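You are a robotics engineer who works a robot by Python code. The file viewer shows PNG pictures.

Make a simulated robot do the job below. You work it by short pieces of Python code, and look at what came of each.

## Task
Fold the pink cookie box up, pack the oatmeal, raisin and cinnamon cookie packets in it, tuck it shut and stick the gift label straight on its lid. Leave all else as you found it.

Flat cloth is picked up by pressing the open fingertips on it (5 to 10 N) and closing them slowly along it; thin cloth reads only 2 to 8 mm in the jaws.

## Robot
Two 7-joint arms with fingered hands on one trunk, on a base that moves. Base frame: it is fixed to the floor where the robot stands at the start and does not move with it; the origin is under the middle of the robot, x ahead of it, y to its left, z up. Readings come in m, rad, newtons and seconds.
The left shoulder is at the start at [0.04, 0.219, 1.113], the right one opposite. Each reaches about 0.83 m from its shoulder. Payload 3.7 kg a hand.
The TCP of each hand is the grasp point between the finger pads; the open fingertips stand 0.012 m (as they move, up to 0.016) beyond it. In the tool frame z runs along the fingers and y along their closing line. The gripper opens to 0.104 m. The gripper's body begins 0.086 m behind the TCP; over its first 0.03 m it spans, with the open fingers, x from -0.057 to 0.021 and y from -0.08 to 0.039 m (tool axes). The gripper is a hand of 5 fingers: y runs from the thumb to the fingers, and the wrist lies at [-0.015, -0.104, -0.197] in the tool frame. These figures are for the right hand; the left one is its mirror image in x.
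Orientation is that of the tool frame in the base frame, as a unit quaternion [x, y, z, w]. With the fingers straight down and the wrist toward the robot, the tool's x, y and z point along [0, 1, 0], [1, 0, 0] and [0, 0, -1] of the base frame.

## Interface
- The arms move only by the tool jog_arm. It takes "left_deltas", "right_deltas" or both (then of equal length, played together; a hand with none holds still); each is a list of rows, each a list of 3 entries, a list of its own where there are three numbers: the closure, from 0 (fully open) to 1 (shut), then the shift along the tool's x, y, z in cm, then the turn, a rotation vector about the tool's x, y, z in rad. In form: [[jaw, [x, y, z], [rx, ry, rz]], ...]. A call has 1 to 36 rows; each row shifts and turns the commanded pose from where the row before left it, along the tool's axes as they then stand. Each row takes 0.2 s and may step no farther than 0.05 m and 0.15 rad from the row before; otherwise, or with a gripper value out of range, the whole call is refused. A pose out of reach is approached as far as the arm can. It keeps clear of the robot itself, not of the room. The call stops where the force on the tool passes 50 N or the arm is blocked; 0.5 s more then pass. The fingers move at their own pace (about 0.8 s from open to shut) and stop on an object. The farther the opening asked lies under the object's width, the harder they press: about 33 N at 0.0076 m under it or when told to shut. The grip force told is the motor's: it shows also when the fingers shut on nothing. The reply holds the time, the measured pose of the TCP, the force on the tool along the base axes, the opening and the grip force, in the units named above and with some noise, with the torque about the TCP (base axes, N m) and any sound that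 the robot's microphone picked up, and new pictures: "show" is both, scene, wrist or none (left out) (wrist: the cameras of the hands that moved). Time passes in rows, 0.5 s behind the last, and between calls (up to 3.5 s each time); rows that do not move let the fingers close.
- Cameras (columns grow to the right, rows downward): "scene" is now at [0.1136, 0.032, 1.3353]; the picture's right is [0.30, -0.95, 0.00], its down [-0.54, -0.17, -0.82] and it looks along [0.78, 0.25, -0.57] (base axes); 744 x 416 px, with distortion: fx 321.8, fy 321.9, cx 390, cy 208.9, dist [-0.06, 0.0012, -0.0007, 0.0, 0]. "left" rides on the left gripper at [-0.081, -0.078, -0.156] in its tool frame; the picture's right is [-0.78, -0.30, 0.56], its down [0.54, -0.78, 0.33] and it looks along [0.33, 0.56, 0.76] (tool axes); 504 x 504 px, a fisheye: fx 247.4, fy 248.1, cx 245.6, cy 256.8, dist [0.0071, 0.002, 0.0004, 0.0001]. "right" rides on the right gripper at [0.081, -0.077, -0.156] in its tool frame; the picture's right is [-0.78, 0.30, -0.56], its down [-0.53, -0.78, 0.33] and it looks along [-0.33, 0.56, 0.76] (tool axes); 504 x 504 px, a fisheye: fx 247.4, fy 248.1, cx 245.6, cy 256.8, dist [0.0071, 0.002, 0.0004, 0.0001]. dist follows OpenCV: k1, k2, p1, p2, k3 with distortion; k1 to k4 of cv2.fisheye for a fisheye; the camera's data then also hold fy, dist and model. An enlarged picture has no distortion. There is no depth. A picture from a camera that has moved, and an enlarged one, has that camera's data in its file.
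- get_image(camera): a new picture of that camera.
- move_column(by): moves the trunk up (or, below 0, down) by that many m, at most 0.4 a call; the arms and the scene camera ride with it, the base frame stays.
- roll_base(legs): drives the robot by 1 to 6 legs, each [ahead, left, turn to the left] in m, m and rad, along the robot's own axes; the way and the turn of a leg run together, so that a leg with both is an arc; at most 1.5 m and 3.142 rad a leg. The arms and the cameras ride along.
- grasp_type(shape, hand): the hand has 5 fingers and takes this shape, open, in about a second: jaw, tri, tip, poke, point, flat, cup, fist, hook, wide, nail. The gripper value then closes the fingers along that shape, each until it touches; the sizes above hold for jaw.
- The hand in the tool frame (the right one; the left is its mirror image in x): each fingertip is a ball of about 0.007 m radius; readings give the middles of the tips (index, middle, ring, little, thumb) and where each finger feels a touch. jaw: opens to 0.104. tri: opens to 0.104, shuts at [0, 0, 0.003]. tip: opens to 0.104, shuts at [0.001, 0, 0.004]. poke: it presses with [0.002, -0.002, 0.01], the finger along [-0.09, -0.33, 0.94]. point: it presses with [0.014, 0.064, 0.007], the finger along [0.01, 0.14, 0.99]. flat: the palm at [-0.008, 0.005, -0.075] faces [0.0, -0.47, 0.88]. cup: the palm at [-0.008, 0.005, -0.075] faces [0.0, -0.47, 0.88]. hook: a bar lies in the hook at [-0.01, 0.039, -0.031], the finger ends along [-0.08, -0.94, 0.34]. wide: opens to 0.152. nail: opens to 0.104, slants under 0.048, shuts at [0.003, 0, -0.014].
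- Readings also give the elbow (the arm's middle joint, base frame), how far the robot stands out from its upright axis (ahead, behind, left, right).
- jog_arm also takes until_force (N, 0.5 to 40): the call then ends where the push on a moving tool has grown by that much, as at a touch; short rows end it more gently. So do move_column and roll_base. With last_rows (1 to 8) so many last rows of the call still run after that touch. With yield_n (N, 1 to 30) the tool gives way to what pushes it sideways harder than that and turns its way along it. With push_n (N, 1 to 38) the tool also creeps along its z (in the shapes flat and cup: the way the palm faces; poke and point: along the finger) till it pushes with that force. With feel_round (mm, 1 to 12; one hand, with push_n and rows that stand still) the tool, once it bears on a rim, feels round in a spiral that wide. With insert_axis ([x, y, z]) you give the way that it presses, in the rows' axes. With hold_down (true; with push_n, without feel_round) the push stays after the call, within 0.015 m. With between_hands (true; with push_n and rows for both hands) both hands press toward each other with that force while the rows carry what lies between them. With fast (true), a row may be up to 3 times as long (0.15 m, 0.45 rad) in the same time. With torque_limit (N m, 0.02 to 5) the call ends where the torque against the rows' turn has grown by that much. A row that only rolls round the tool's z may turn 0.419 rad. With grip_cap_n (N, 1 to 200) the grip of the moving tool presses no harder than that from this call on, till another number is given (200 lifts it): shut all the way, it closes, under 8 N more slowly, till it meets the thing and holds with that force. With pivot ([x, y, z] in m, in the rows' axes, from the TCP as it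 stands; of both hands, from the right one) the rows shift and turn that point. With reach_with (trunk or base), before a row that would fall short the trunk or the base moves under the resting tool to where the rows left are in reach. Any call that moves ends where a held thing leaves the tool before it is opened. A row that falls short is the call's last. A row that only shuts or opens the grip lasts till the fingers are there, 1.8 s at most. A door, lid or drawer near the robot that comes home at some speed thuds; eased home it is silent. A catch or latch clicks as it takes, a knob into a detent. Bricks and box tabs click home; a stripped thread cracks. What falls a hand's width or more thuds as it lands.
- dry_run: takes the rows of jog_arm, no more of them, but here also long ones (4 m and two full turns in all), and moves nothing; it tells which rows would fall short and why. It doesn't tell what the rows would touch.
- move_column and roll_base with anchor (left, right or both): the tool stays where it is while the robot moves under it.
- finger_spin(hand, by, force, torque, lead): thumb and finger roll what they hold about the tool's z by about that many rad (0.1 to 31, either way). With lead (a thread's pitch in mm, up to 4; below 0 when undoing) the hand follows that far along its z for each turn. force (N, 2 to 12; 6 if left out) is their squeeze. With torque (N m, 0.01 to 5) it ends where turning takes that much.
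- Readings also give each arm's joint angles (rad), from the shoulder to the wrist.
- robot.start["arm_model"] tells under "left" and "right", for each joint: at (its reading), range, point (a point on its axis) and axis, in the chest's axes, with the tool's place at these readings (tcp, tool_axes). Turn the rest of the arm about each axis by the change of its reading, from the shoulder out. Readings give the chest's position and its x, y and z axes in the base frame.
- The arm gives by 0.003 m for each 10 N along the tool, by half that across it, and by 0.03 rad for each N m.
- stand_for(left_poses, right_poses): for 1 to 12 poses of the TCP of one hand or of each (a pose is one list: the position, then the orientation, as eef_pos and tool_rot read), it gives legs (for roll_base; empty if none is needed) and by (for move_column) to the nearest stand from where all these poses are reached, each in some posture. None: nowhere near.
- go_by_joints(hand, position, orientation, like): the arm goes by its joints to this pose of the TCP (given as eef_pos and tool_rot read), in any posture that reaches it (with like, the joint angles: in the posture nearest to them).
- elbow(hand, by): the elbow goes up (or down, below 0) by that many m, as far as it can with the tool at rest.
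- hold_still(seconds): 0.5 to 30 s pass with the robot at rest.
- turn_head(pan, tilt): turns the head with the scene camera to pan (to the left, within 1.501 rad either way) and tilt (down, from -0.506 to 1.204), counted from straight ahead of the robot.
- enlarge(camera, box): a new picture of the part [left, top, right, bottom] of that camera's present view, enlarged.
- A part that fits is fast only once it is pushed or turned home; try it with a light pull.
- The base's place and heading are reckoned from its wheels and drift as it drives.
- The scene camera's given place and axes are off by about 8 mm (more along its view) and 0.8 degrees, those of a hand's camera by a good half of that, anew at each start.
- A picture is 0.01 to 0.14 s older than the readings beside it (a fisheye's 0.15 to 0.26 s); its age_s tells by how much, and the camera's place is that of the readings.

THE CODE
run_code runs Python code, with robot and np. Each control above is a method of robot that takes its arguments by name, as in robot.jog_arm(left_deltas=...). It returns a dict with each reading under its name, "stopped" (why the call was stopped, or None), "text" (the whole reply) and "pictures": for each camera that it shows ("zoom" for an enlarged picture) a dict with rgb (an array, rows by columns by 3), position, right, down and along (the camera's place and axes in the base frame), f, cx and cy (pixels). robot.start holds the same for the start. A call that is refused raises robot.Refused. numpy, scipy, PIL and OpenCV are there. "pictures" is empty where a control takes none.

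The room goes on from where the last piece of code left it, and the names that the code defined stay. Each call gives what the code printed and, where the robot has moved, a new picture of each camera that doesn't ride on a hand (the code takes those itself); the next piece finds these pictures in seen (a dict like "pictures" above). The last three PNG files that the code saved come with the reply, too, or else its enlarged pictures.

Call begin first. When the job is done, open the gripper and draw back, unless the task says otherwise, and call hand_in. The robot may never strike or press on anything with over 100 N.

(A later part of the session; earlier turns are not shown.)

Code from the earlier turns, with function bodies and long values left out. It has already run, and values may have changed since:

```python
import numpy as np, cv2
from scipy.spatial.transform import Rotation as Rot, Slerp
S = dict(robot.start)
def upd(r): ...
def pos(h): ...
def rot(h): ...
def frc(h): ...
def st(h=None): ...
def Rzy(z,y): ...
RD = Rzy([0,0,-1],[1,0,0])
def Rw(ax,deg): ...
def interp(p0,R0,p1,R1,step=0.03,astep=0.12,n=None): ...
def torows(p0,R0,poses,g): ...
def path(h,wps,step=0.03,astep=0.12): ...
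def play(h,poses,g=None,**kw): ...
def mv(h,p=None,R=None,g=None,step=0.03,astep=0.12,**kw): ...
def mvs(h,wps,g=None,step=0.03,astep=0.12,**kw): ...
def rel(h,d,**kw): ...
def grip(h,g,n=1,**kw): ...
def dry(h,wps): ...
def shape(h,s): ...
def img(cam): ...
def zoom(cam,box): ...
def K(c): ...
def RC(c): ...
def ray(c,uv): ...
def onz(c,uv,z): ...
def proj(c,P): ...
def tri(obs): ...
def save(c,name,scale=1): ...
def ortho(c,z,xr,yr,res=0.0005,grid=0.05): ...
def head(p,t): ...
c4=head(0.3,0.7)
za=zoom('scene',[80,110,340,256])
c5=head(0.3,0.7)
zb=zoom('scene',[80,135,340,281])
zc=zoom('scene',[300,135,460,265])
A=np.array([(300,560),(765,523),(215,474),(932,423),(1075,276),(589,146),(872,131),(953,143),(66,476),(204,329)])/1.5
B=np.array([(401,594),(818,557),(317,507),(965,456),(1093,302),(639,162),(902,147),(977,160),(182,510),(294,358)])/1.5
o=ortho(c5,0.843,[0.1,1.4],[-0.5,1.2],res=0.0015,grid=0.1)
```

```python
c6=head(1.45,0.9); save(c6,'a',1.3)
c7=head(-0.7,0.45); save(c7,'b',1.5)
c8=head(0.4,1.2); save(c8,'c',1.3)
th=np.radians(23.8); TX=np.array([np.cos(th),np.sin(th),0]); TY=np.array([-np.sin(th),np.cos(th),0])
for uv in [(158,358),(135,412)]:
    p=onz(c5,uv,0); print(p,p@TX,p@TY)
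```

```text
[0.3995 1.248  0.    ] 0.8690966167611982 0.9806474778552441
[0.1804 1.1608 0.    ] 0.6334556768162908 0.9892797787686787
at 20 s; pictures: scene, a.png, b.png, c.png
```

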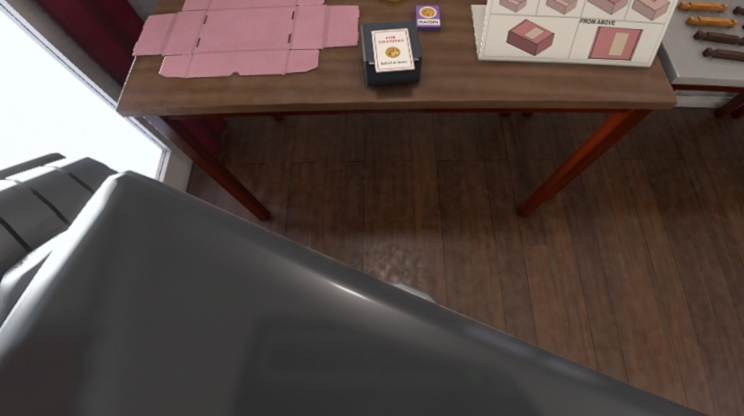

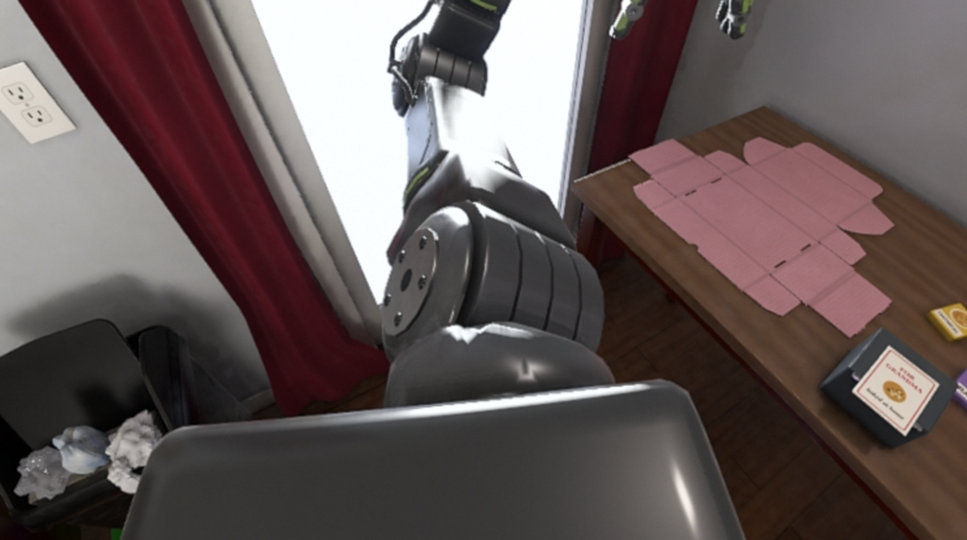

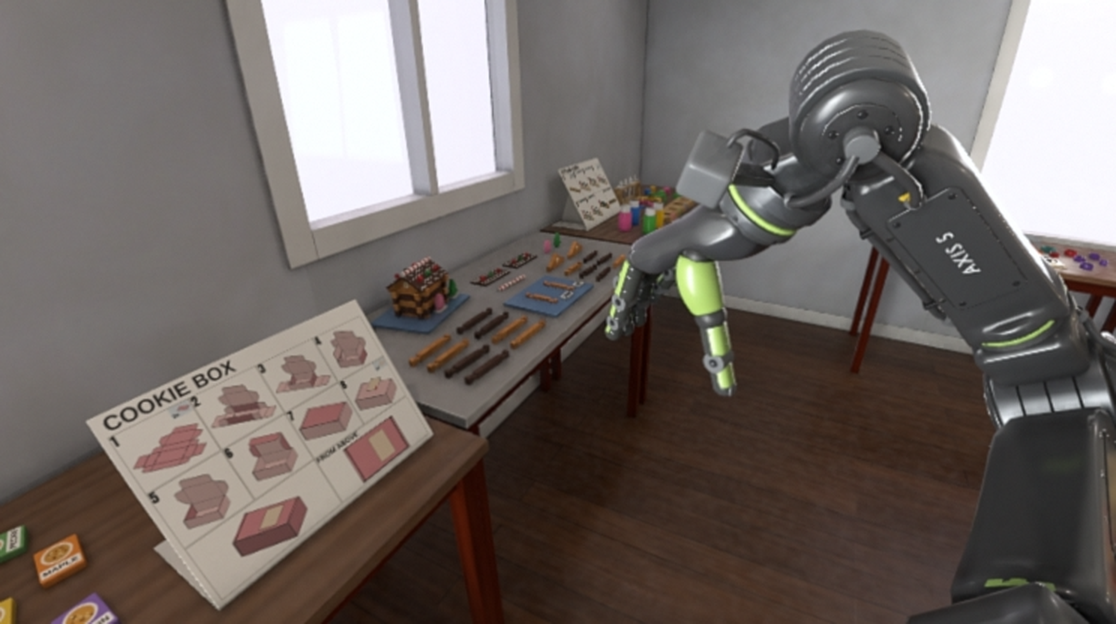

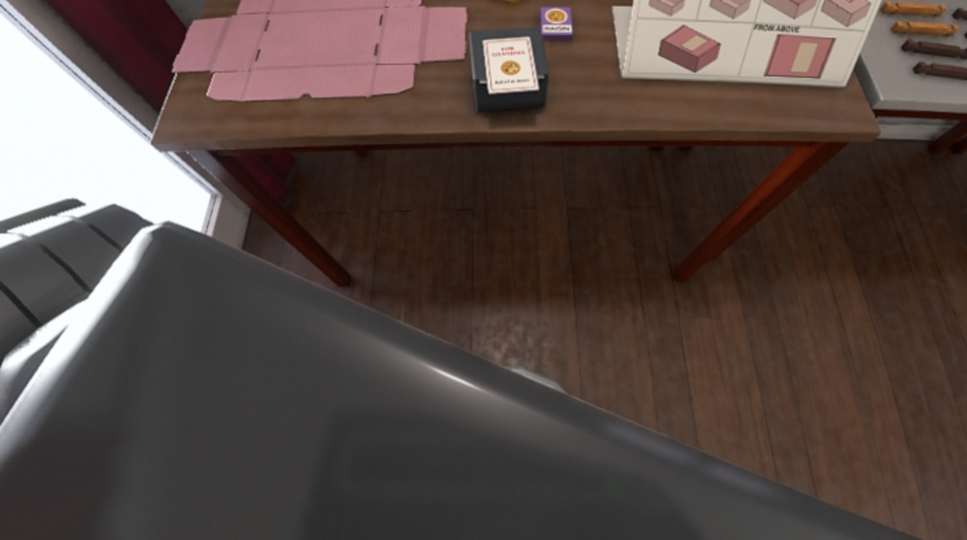

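```python
helper2 = r'''
TH=np.radians(23.8); WT=Rot.from_rotvec([0,0,-TH])   # base -> table frame
def pos(h): return WT.apply(np.array(S[h+'_eef_pos'],float))
def rot(h): return WT*Rot.from_quat(S[h+'_tool_rot'])
def frc(h): return WT.apply(np.array(S[h+'_contact_force'],float))
def mom(h): return WT.apply(np.array(S[h+'_moment'],float))
def elb(h): return WT.apply(np.array(S[h+'_elbow'],float))
def tips(h): return pos(h)+rot(h).apply(np.array(S[h+'_fingertips'],float))
def base():
    x,y,a=S['robot x, y, heading']; p=WT.apply([x,y,0]); return np.array([p[0],p[1],a-TH])
def cv_(c):
    c=dict(c)
    for k in ('position','right','down','along'): c[k]=WT.apply(np.array(c[k],float))
    return c
def img(cam):
    r=robot.get_image(camera=cam); return cv_(r['pictures'][cam])
def zoom(cam,box):
    return cv_(robot.enlarge(camera=cam,box=[int(b) for b in box])['pictures']['zoom'])
def head(p,t):
    r=upd(robot.turn_head(pan=p,tilt=t)); return cv_(r['pictures']['scene'])
def drive(x,y,**kw):
    b=base(); d=np.array([x-b[0],y-b[1]]); c,s=np.cos(b[2]),np.sin(b[2])
    r=upd(robot.roll_base(legs=[[float(c*d[0]+s*d[1]),float(-s*d[0]+c*d[1]),0.0]],**kw))
    print('base',base(),r['stopped']); return r
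def gbj(h,p,R,like=None):
    kw={} if like is None else {'like':[float(x) for x in like]}
    return upd(robot.go_by_joints(hand=h,position=[float(x) for x in WT.inv().apply(p)],orientation=[float(x) for x in (WT.inv()*R).as_quat()],**kw))
def zoomat(cam,P,w,c=None):
    c=c or img(cam); u,v=proj(c,P)[0]; H,W=c['rgb'].shape[:2]; hh=w*H/W
    u=min(max(u,w/2),W-w/2); v=min(max(v,hh/2),H-hh/2)
    return zoom(cam,[u-w/2,v-hh/2,u+w/2,v+hh/2])
def extra(r):
    keys=('clock','left_','right_','trunk','robot x','stands','chest','head')
    for l in r['text'].split('\n'):
        if not l.startswith(keys): print('  |',l)
'''
open('helper2.py','w').write(helper2); exec(helper2)
r=upd(robot.roll_base(legs=[[0,0,float(TH)]])); print(base(), r['stopped']); extra(r)
r=drive(0.15,0.0); st(); print(S['stands out'])
c=head(0.0,0.75); save(c,'a',1.5)
z=zoomat('scene',[0.9,-0.05,0.85],220,c); save(z,'b',1.5)
```

```text
[0.0011 0.0031 0.0196] None
base [ 0.1585 -0.0014  0.0196] None
left p [0.3977 0.502  1.2672] x [-0.02  1.    0.  ] y [ 1.    0.02 -0.  ] z [-0.  0. -1.] F [-0.5785 -0.0727  0.    ] gap 0.1035 gf 0.0 jaw
right p [ 0.495  -0.3476  1.2671] x [-0.02  1.   -0.  ] y [ 1.    0.02 -0.  ] z [-0. -0. -1.] F [ 0.1239 -0.7104  0.2   ] gap 0.1037 gf 0.0 jaw
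[0.408, 0.287, 0.589, 0.6]
at 25 s; pictures: scene, a.png, b.png
```

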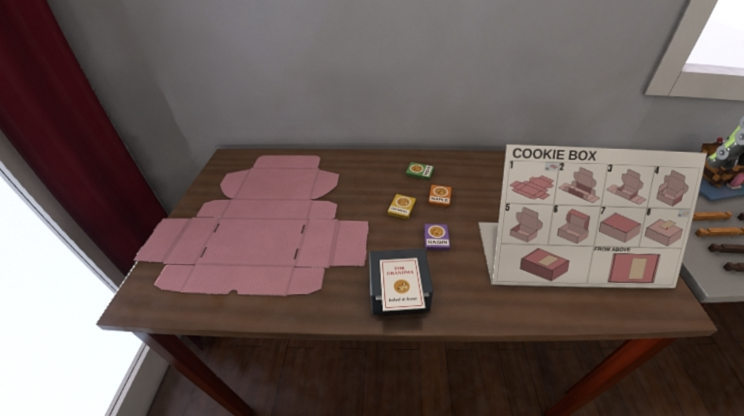

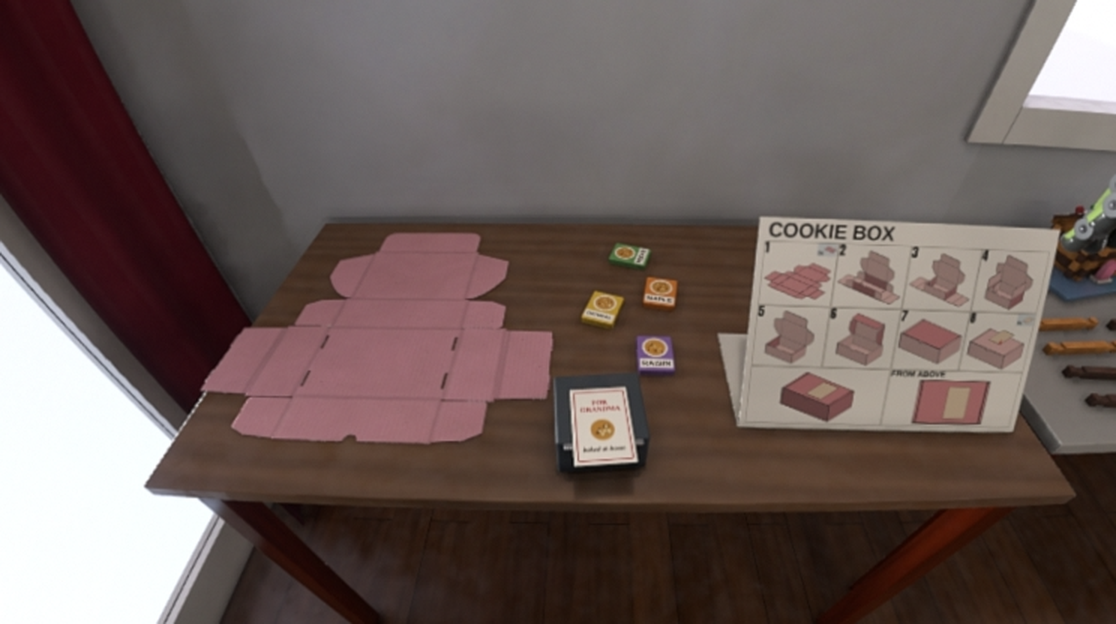

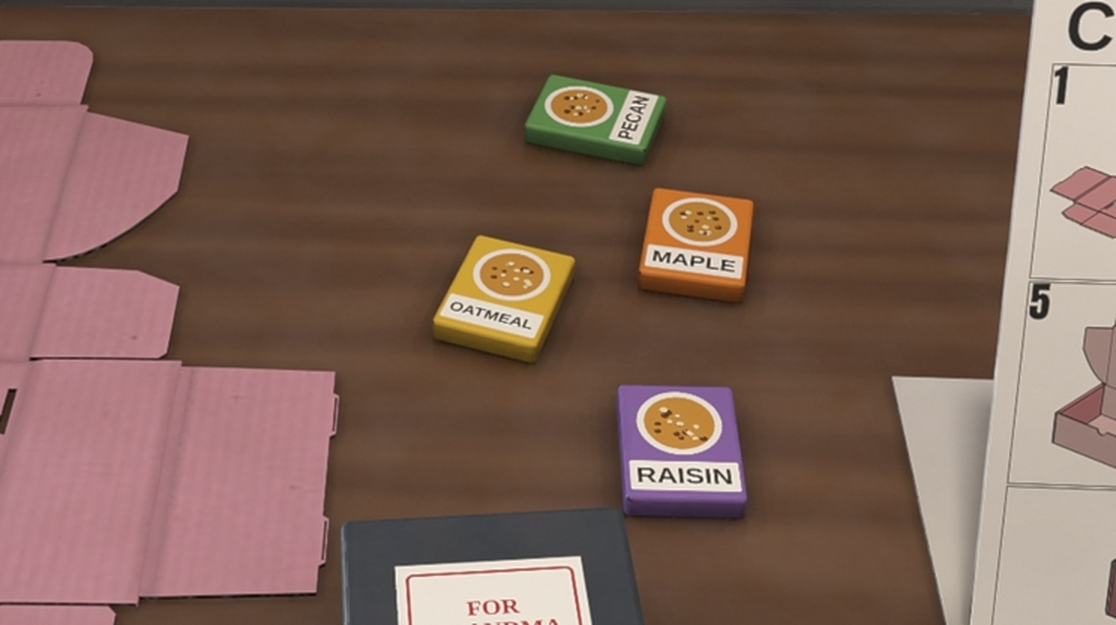

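```python
print(dry('right',[([0.80,-0.15,1.25],RD)]))
r=mv('right',[0.80,-0.15,1.25],RD); st('right')
c=img('right'); save(c,'a',2); print(c['position'],c['along'])
```

```text
every row is in reach
right fingertips at the last pose, as now bent (base frame): [[0.844, 0.215, 1.248], [0.852, 0.2, 1.247], [0.859, 0.184, 1.251], [0.863, 0.169, 1.27], [0.74, 0.162, 1.249]]
right p [ 0.7992 -0.152   1.248 ] x [-0.  1. -0.] y [ 1.  0. -0.] z [-0. -0. -1.] F [-0.6405  0.2825 -0.1   ] gap 0.1037 gf 0.1 jaw
[ 0.7224 -0.0716  1.4033] [ 0.5524 -0.335  -0.7632]
at 28 s; pictures: scene, a.png
```

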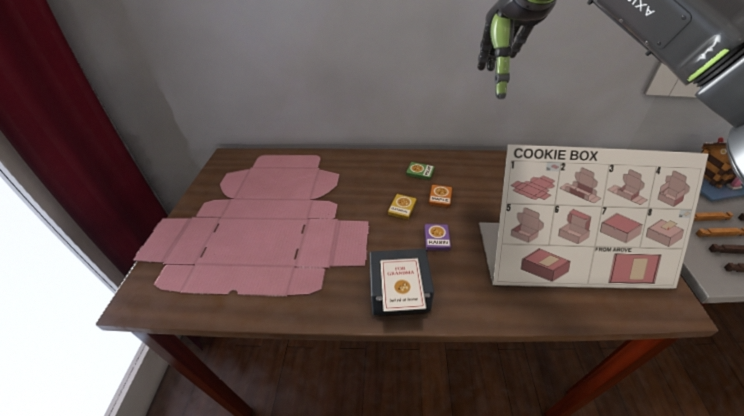

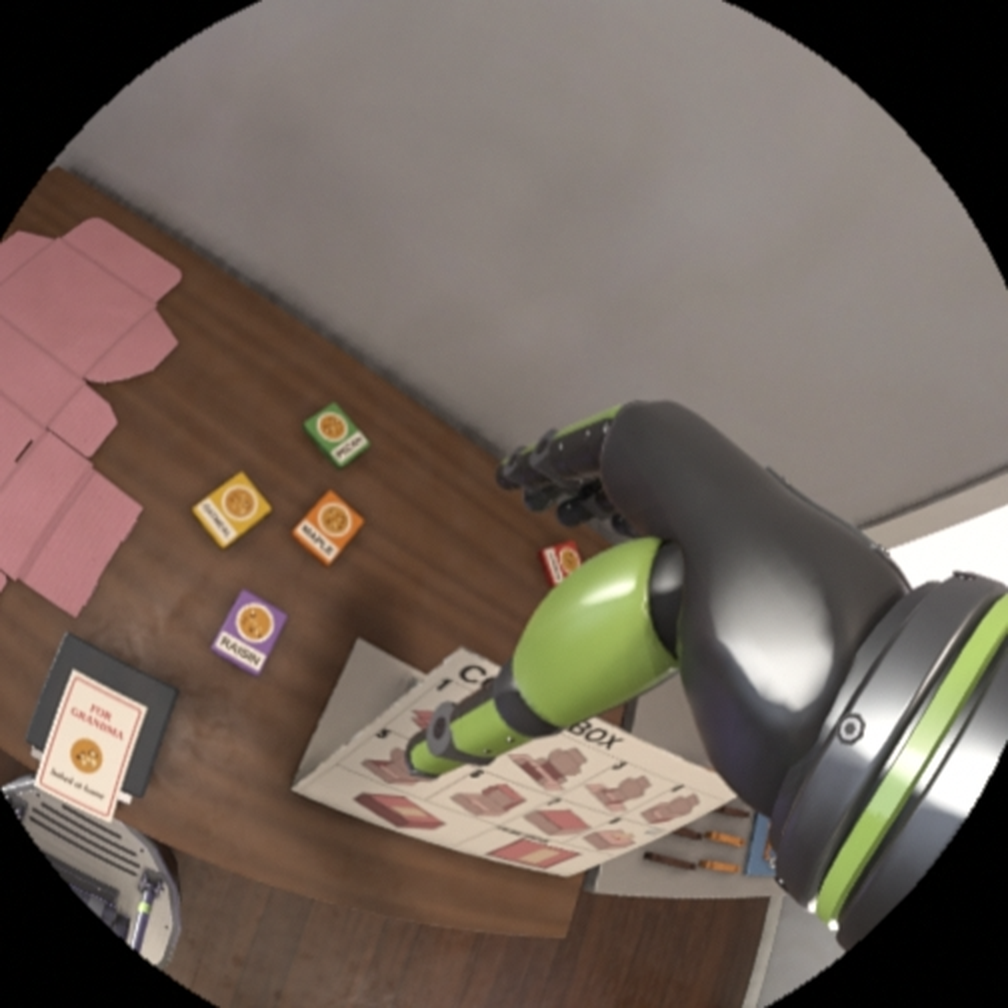

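```python
print(onz(c,(281,281),0.86))
R=Rw('z',-35)*RD
print(dry('right',[([0.85,-0.33,1.25],R)]))
r=mv('right',[0.85,-0.33,1.25],R); st('right')
c=img('right'); save(c,'a',2)
```

```text
[ 1.117  -0.4514  0.86  ]
every row is in reach
right fingertips at the last pose, as now bent (base frame): [[0.969, 0.037, 1.249], [0.967, 0.02, 1.248], [0.963, 0.004, 1.252], [0.958, -0.011, 1.271], [0.853, 0.055, 1.25]]
right p [ 0.8531 -0.3284  1.2533] x [0.58 0.82 0.01] y [ 0.82 -0.58  0.  ] z [ 0.01  0.01 -1.  ] F [ 0.0108 -0.2233  0.4   ] gap 0.1037 gf 0.0 jaw
at 31 s; pictures: scene, a.png
```

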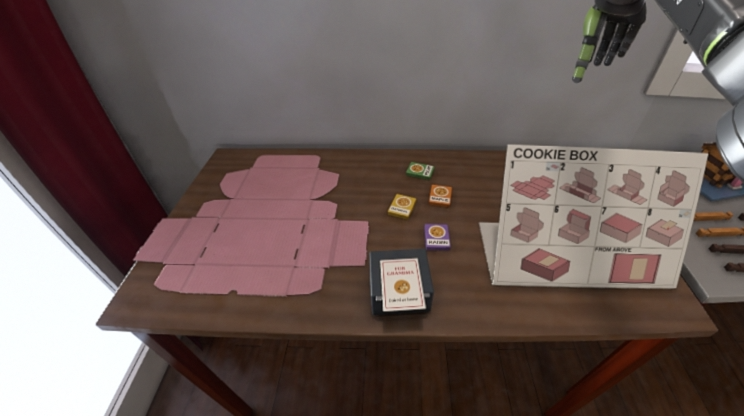

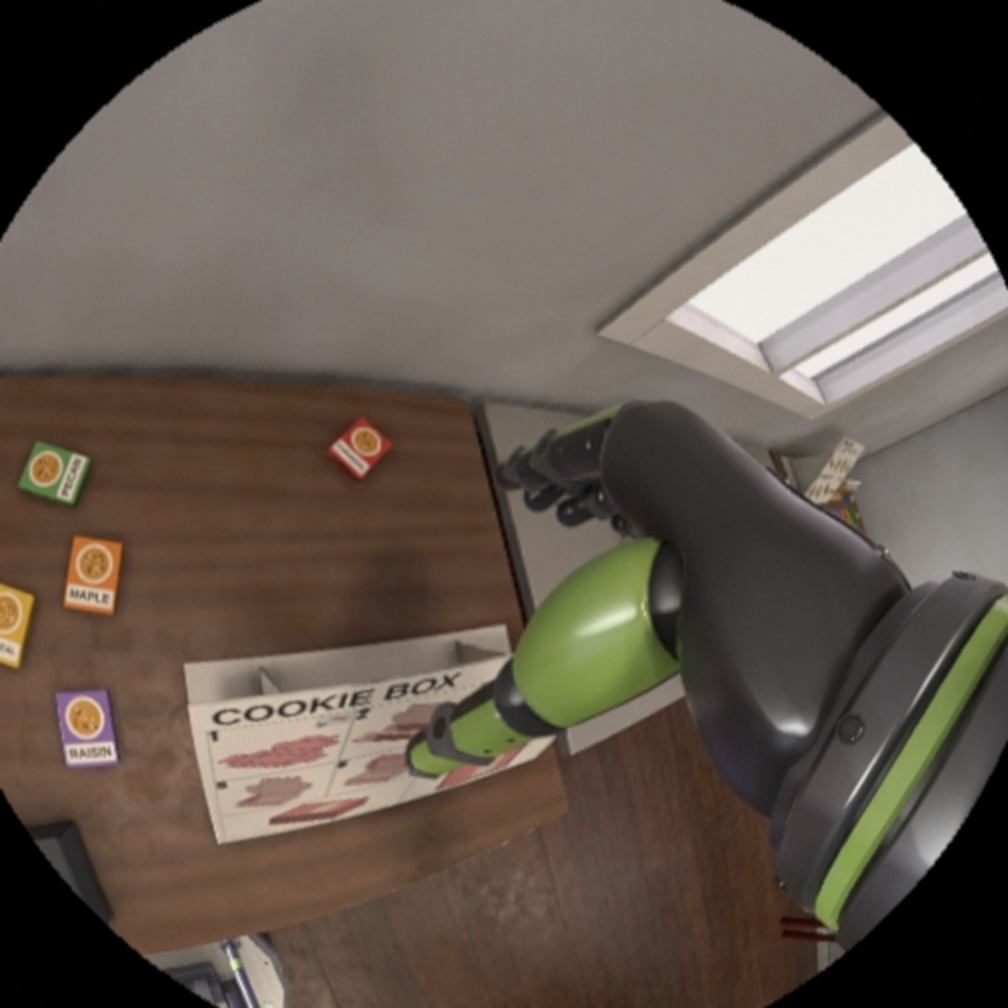

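```python
z=zoom('right',[140,185,220,265]); save(z,'a',1.5)
print(onz(c,(180,223),0.86))
cs=img('scene')
print(tri([(c,(97,355)),(cs,(507,145))]))
print(onz(cs,(492,285),0.843),onz(cs,(675,288),0.843),onz(cs,(479,222),0.843))
cR_cin=c
```

```text
[ 1.1246 -0.454   0.86  ]
(array([ 0.8267, -0.2204,  1.1015]), array([0.0031, 0.0031]))
[ 0.67   -0.2169  0.843 ] [ 0.6608 -0.6385  0.843 ] [ 0.8642 -0.2229  0.843 ]
at 31 s; pictures: a.png
```

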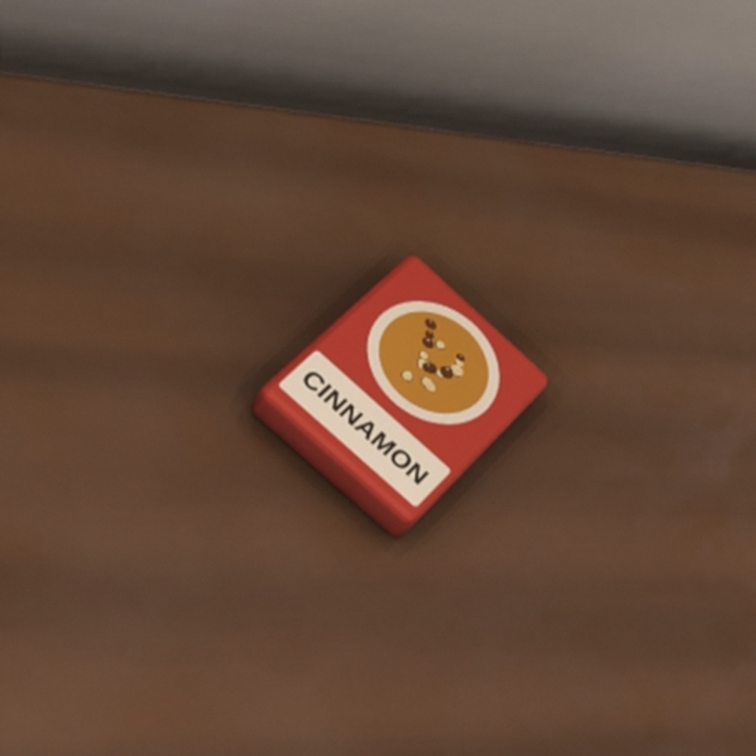

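```python
c6t=cv_(c6)
for uv in [(285,415),(385,385),(380,350),(250,410),(590,275),(625,260)]: print(onz(c6t,np.array(uv)/1.3,0.0))
r=mv('right',[0.55,-0.25,1.25],RD)
r=mv('left',[0.50,0.36,1.25],RD); st(); print(S['stands out'],elb('left'))
r=drive(0.24,0.27); st(); print(S['stands out'])
c=head(0.1,0.85); save(c,'a',1.5)
```

```text
[-0.3553  0.8864  0.    ]
[-0.0069  0.8154  0.    ]
[0.0276 0.9597 0.    ]
[-0.4629  0.9674  0.    ]
[0.9427 0.8397 0.    ]
[1.1312 0.8268 0.    ]
left p [0.4985 0.3576 1.2531] x [-0.  1. -0.] y [ 1.  0. -0.] z [-0. -0. -1.] F [ 0.0511 -0.1319  0.3   ] gap 0.1035 gf 0.0 jaw
right p [ 0.5498 -0.2496  1.2463] x [ 0.    1.   -0.01] y [ 1.   -0.   -0.01] z [-0.01 -0.01 -1.  ] F [ 0.2421  0.549  -0.6   ] gap 0.1037 gf 0.0 jaw
[0.464, 0.288, 0.599, 0.569] [0.2223 0.5321 1.2723]
base [0.2469 0.2816 0.0246] None
left p [0.5836 0.6472 1.252 ] x [-0.01  1.   -0.  ] y [ 1.    0.01 -0.  ] z [-0. -0. -1.] F [-0.2557  0.6593 -0.4   ] gap 0.1035 gf 0.2 jaw
right p [0.6356 0.039  1.2459] x [-0.    1.   -0.01] y [ 1.  0. -0.] z [-0.   -0.01 -1.  ] F [-0.0915  0.0404  0.    ] gap 0.1037 gf 0.1 jaw
[0.464, 0.288, 0.6, 0.567]
at 40 s; pictures: scene, a.png
```

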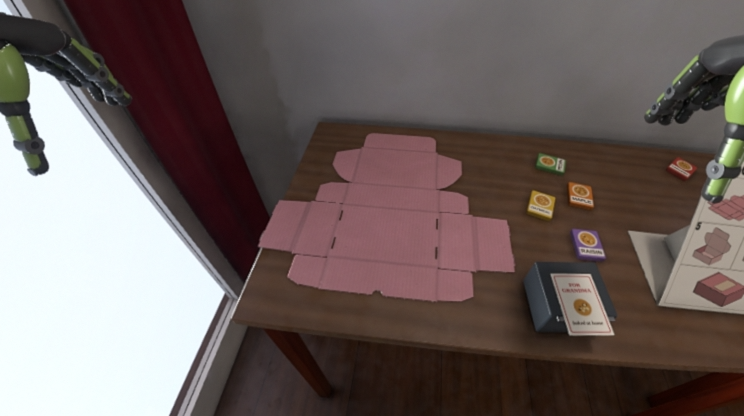

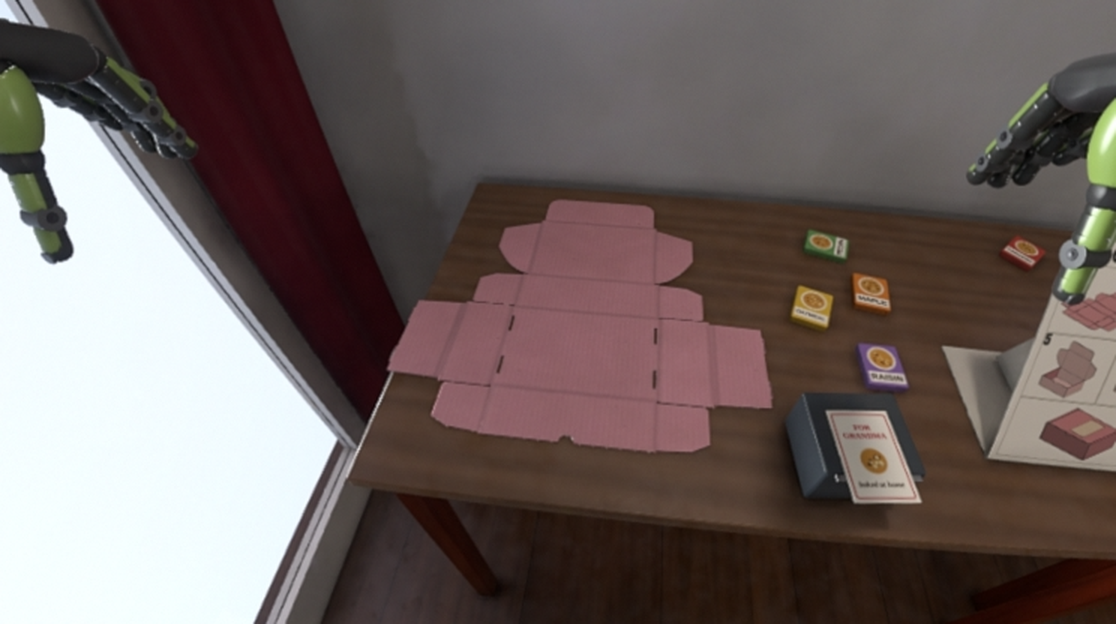

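```python
c=head(0.1,0.8)
zz=zoomat('scene',[0.86,0.34,0.843],300,c); save(zz,'a',1.5)
o=ortho(zz,0.843,[0.6,1.22],[0.0,0.68],res=0.0006,grid=0.05); save(o,'b')
for s in ['poke','point','tip','tri','nail','hook','flat','wide','jaw']:
    r=shape('right',s); print(s,S['right_fingertips'],S['right_finger_gap'])
    if s in('poke','nail','tip','tri','point','wide'):
        for g in [0.3,0.5,0.6,0.7,0.85,1.0]:
            r=grip('right',g); print('   ',g,S['right_fingertips'],S['right_finger_gap'])
            if s in('poke','point') : break
```

```text
poke [[0.002, 0.004, 0.0046], [-0.0104, -0.0028, -0.0461], [-0.0241, -0.0066, -0.0514], [-0.0386, -0.0084, -0.0579], [0.0121, 0.001, -0.0361]] 0.0001
    0.3 [[0.0019, 0.0008, 0.003], [-0.0092, -0.0039, -0.047], [-0.0252, -0.0073, -0.0547], [-0.0372, -0.0099, -0.0622], [0.006, -0.0028, -0.041]] 0.0001
point [[0.0147, 0.062, 0.001], [-0.0086, -0.0082, -0.0526], [-0.0257, -0.0103, -0.0587], [-0.0364, -0.0089, -0.0627], [0.0193, 0.0343, -0.027]] 0.0001
    0.3 [[0.0141, 0.0629, -0.0002], [-0.01, -0.0074, -0.0575], [-0.0247, -0.0106, -0.0631], [-0.037, -0.0103, -0.0668], [0.0166, 0.031, -0.0269]] 0.0001
tip [[0.0003, 0.0576, 0.0028], [-0.0089, -0.0042, -0.0481], [-0.0252, -0.0078, -0.0562], [-0.036, -0.0089, -0.0643], [0.001, -0.0547, 0.0031]] 0.0899
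    0.3 [[-0.0002, 0.0431, 0.0039], [-0.0091, -0.0033, -0.0465], [-0.0254, -0.0069, -0.0547], [-0.0368, -0.0084, -0.062], [0.0009, -0.0438, 0.0034]] 0.0726
    0.5 [[-0.0001, 0.0329, 0.0037], [-0.0091, -0.0033, -0.0465], [-0.0254, -0.0069, -0.0547], [-0.037, -0.0079, -0.0607], [0.0003, -0.0332, 0.0029]] 0.0502
    0.6 [[0.0008, 0.022, 0.0037], [-0.0088, -0.0033, -0.0481], [-0.0244, -0.0066, -0.0563], [-0.0358, -0.0084, -0.0616], [0.0005, -0.0255, 0.0015]] 0.0361
    0.7 [[-0.0002, 0.0218, 0.0042], [-0.0087, -0.0038, -0.047], [-0.0242, -0.0073, -0.0551], [-0.0373, -0.0082, -0.0625], [-0.0004, -0.0233, 0.0034]] 0.0305
    0.85 [[0.0001, 0.0132, 0.0051], [-0.0087, -0.0038, -0.047], [-0.0242, -0.0073, -0.0551], [-0.0353, -0.0084, -0.062], [0.0006, -0.0133, 0.0034]] 0.0146
    1.0 [[0.0017, 0.0037, 0.0041], [-0.0088, -0.0039, -0.0489], [-0.0259, -0.0075, -0.0565], [-0.0359, -0.0075, -0.0628], [-0.0011, -0.0032, 0.001]] 0.0002
tri [[0.0069, 0.0551, 0.0037], [-0.0089, 0.0512, 0.0052], [-0.0254, -0.0067, -0.0556], [-0.0372, -0.0082, -0.0619], [0.0003, -0.0536, 0.0023]] 0.0934
    0.3 [[0.0089, 0.0433, 0.0035], [-0.0085, 0.0441, 0.0038], [-0.0259, -0.0067, -0.0548], [-0.0372, -0.0082, -0.0619], [0.0004, -0.0447, 0.0028]] 0.0729
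    0.5 [[0.0091, 0.0326, 0.0044], [-0.0095, 0.0329, 0.0042], [-0.0259, -0.0067, -0.0548], [-0.0372, -0.0082, -0.0619], [0.0001, -0.0341, 0.0032]] 0.052
    0.6 [[0.0091, 0.0279, 0.0041], [-0.0087, 0.0281, 0.0042], [-0.0259, -0.0067, -0.0548], [-0.035, -0.0086, -0.0621], [-0.0002, -0.0278, 0.0032]] 0.0389
    0.7 [[0.0074, 0.023, 0.0047], [-0.0096, 0.0232, 0.0044], [-0.0259, -0.0067, -0.0548], [-0.0361, -0.0079, -0.0614], [-0.0002, -0.0235, 0.0033]] 0.0298
    0.85 [[0.01, 0.015, 0.0038], [-0.0091, 0.0142, 0.004], [-0.0254, -0.0075, -0.0559], [-0.036, -0.0081, -0.0615], [0.0003, -0.0164, 0.0036]] 0.0135
    1.0 [[0.0079, 0.002, 0.0022], [-0.01, 0.003, 0.0014], [-0.0251, -0.0073, -0.0582], [-0.0362, -0.0079, -0.064], [-0.0016, -0.0013, 0.0012]] 0.0004
nail [[0.0013, 0.0561, 0.0026], [-0.0091, -0.0046, -0.0453], [-0.0243, -0.0073, -0.056], [-0.0362, -0.0079, -0.064], [-0.0001, -0.0548, 0.0023]] 0.0977
    0.3 [[-0.0004, 0.0398, 0.0043], [-0.0094, -0.0045, -0.0476], [-0.0258, -0.0065, -0.0549], [-0.0365, -0.0076, -0.0616], [0.0007, -0.0408, 0.0046]] 0.0738
    0.5 [[0.0008, 0.0314, -0.0123], [-0.0094, -0.0045, -0.0476], [-0.0258, -0.0065, -0.0549], [-0.0359, -0.0075, -0.063], [-0.0001, -0.0317, -0.0113]] 0.0521
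    0.6 [[0.0001, 0.0285, -0.0137], [-0.0094, -0.0045, -0.0476], [-0.0258, -0.0065, -0.0549], [-0.0377, -0.0084, -0.0624], [0.0022, -0.0289, -0.0135]] 0.0415
    0.7 [[0.0018, 0.0202, -0.014], [-0.0081, -0.0037, -0.0475], [-0.0255, -0.0072, -0.056], [-0.0353, -0.008, -0.0619], [0.0023, -0.0231, -0.0157]] 0.0303
    0.85 [[0.0028, 0.0129, -0.0139], [-0.0081, -0.0037, -0.0475], [-0.0247, -0.0072, -0.0553], [-0.0353, -0.008, -0.0619], [0.0023, -0.015, -0.0155]] 0.0146
    1.0 [[0.0049, 0.0014, -0.0146], [-0.0093, -0.0039, -0.0524], [-0.0251, -0.007, -0.0598], [-0.0358, -0.0084, -0.0663], [0.0025, -0.0083, -0.0161]] 0.0
hook [[0.008, 0.036, -0.0141], [-0.0104, 0.0388, -0.007], [-0.0289, 0.0341, -0.0146], [-0.0473, 0.0231, -0.0288], [0.0491, 0.0483, -0.0425]] 0.0401
flat [[0.0116, 0.0925, -0.0217], [-0.0096, 0.1016, -0.0148], [-0.0321, 0.0945, -0.0194], [-0.0544, 0.0725, -0.0323], [0.0423, 0.0561, -0.0459]] 0.096
wide [[0.0051, 0.083, -0.0152], [-0.0109, 0.0839, -0.0128], [-0.028, 0.0846, -0.0162], [-0.0462, 0.0768, -0.037], [0.0098, -0.0728, -0.0067]] 0.1274
    0.3 [[0.0052, 0.0567, 0.0028], [-0.0109, 0.0586, 0.0034], [-0.0271, 0.0612, -0.0006], [-0.0435, 0.0582, -0.0203], [-0.0002, -0.0568, 0.0021]] 0.1016
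    0.5 [[0.0063, 0.0451, 0.0044], [-0.0104, 0.0455, 0.0038], [-0.027, 0.0452, -0.0007], [-0.0419, 0.0464, -0.0137], [-0.0005, -0.046, 0.0025]] 0.0739
    0.6 [[0.0056, 0.0382, 0.0041], [-0.0114, 0.0381, 0.0044], [-0.0272, 0.0383, 0.0005], [-0.0427, 0.0395, -0.0111], [-0.0001, -0.038, 0.0036]] 0.0598
    0.7 [[0.0061, 0.0287, 0.0037], [-0.0108, 0.0297, 0.0025], [-0.0265, 0.0311, -0.0004], [-0.0433, 0.0327, -0.0121], [-0.0001, -0.0301, 0.0025]] 0.0453
    0.85 [[0.0066, 0.0166, 0.004], [-0.0107, 0.0168, 0.0036], [-0.0262, 0.0189, 0.0013], [-0.0423, 0.0207, -0.012], [0.0, -0.0149, 0.0025]] 0.0207
    1.0 [[0.0064, 0.0043, 0.0044], [-0.0111, 0.0028, 0.0046], [-0.0267, 0.0041, -0.0004], [-0.0426, 0.0058, -0.0129], [0.0002, -0.0064, 0.0028]] 0.0
jaw [[0.006, 0.0556, 0.0044], [-0.0117, 0.0557, 0.0051], [-0.0274, 0.054, 0.0025], [-0.0447, 0.0509, -0.0155], [0.0003, -0.0519, 0.0033]] 0.098
at 91 s; pictures: scene, a.png, b.png
```

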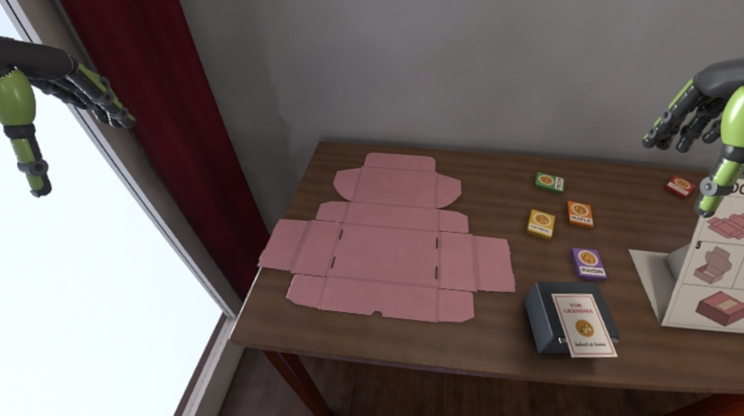

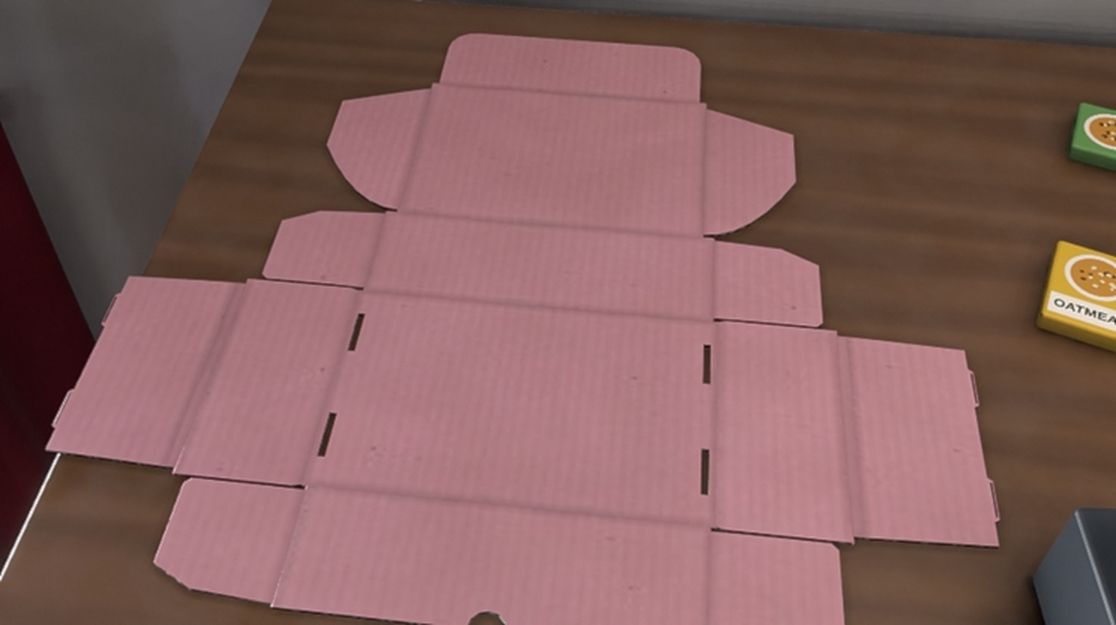

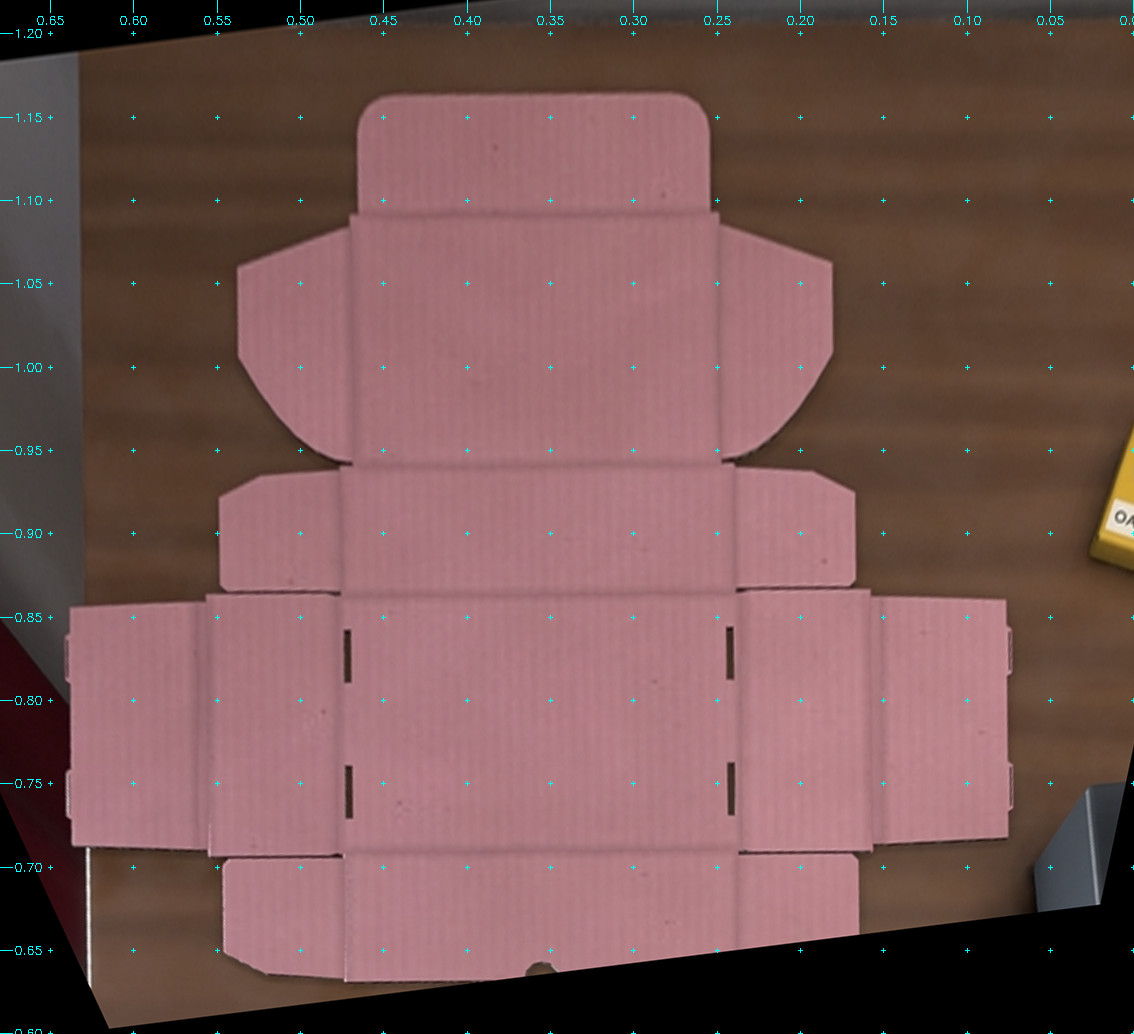

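```python
shape('right','nail'); grip('right',0.55)
R=Rw('z',90)*RD
print(dry('right',[([0.72,0.28,1.10],R)]))
r=mv('right',[0.72,0.28,1.10],R); st('right'); print(S['right_joint angles'],elb('right'))
c=img('scene')
z=zoomat('scene',pos('right')+[0,0,0.06],260,c); save(z,'a',1.5)
z=zoomat('scene',pos('right')+[0,0,0.02],110,c); 
a=z['rgb'].copy()
for p in proj(z,tips('right')): cv2.circle(a,(int(p[0]),int(p[1])),3,(255,0,0),-1)
save(a,'b',1.5)
save(img('right'),'c',2)
```

```text
right hand would fall short: row 1 (row 1: joint 7 at its end (1 is at the shoulder); short by 0.099 m and 0.541 rad; another posture of the arm reaches the last pose; with reach_with the robot looks for a place from which the rows are in reach)
right fingertips at the last pose, as now bent (base frame): [[0.532, 0.575, 1.113], [0.555, 0.548, 1.146], [0.571, 0.551, 1.154], [0.581, 0.555, 1.161], [0.556, 0.519, 1.112]]
right p [0.6917 0.1994 1.1492] x [-0.87  0.5  -0.  ] y [ 0.5   0.87 -0.  ] z [-0. -0. -1.] F [ 0.487   0.1131 -0.8   ] gap 0.0446 gf 0.0 nail
[1.487, 0.761, -1.07, 1.92, -1.56, 1.367, -3.009] [ 0.532  -0.1401  1.2214]
at 96 s; pictures: scene, a.png, b.png, c.png
```

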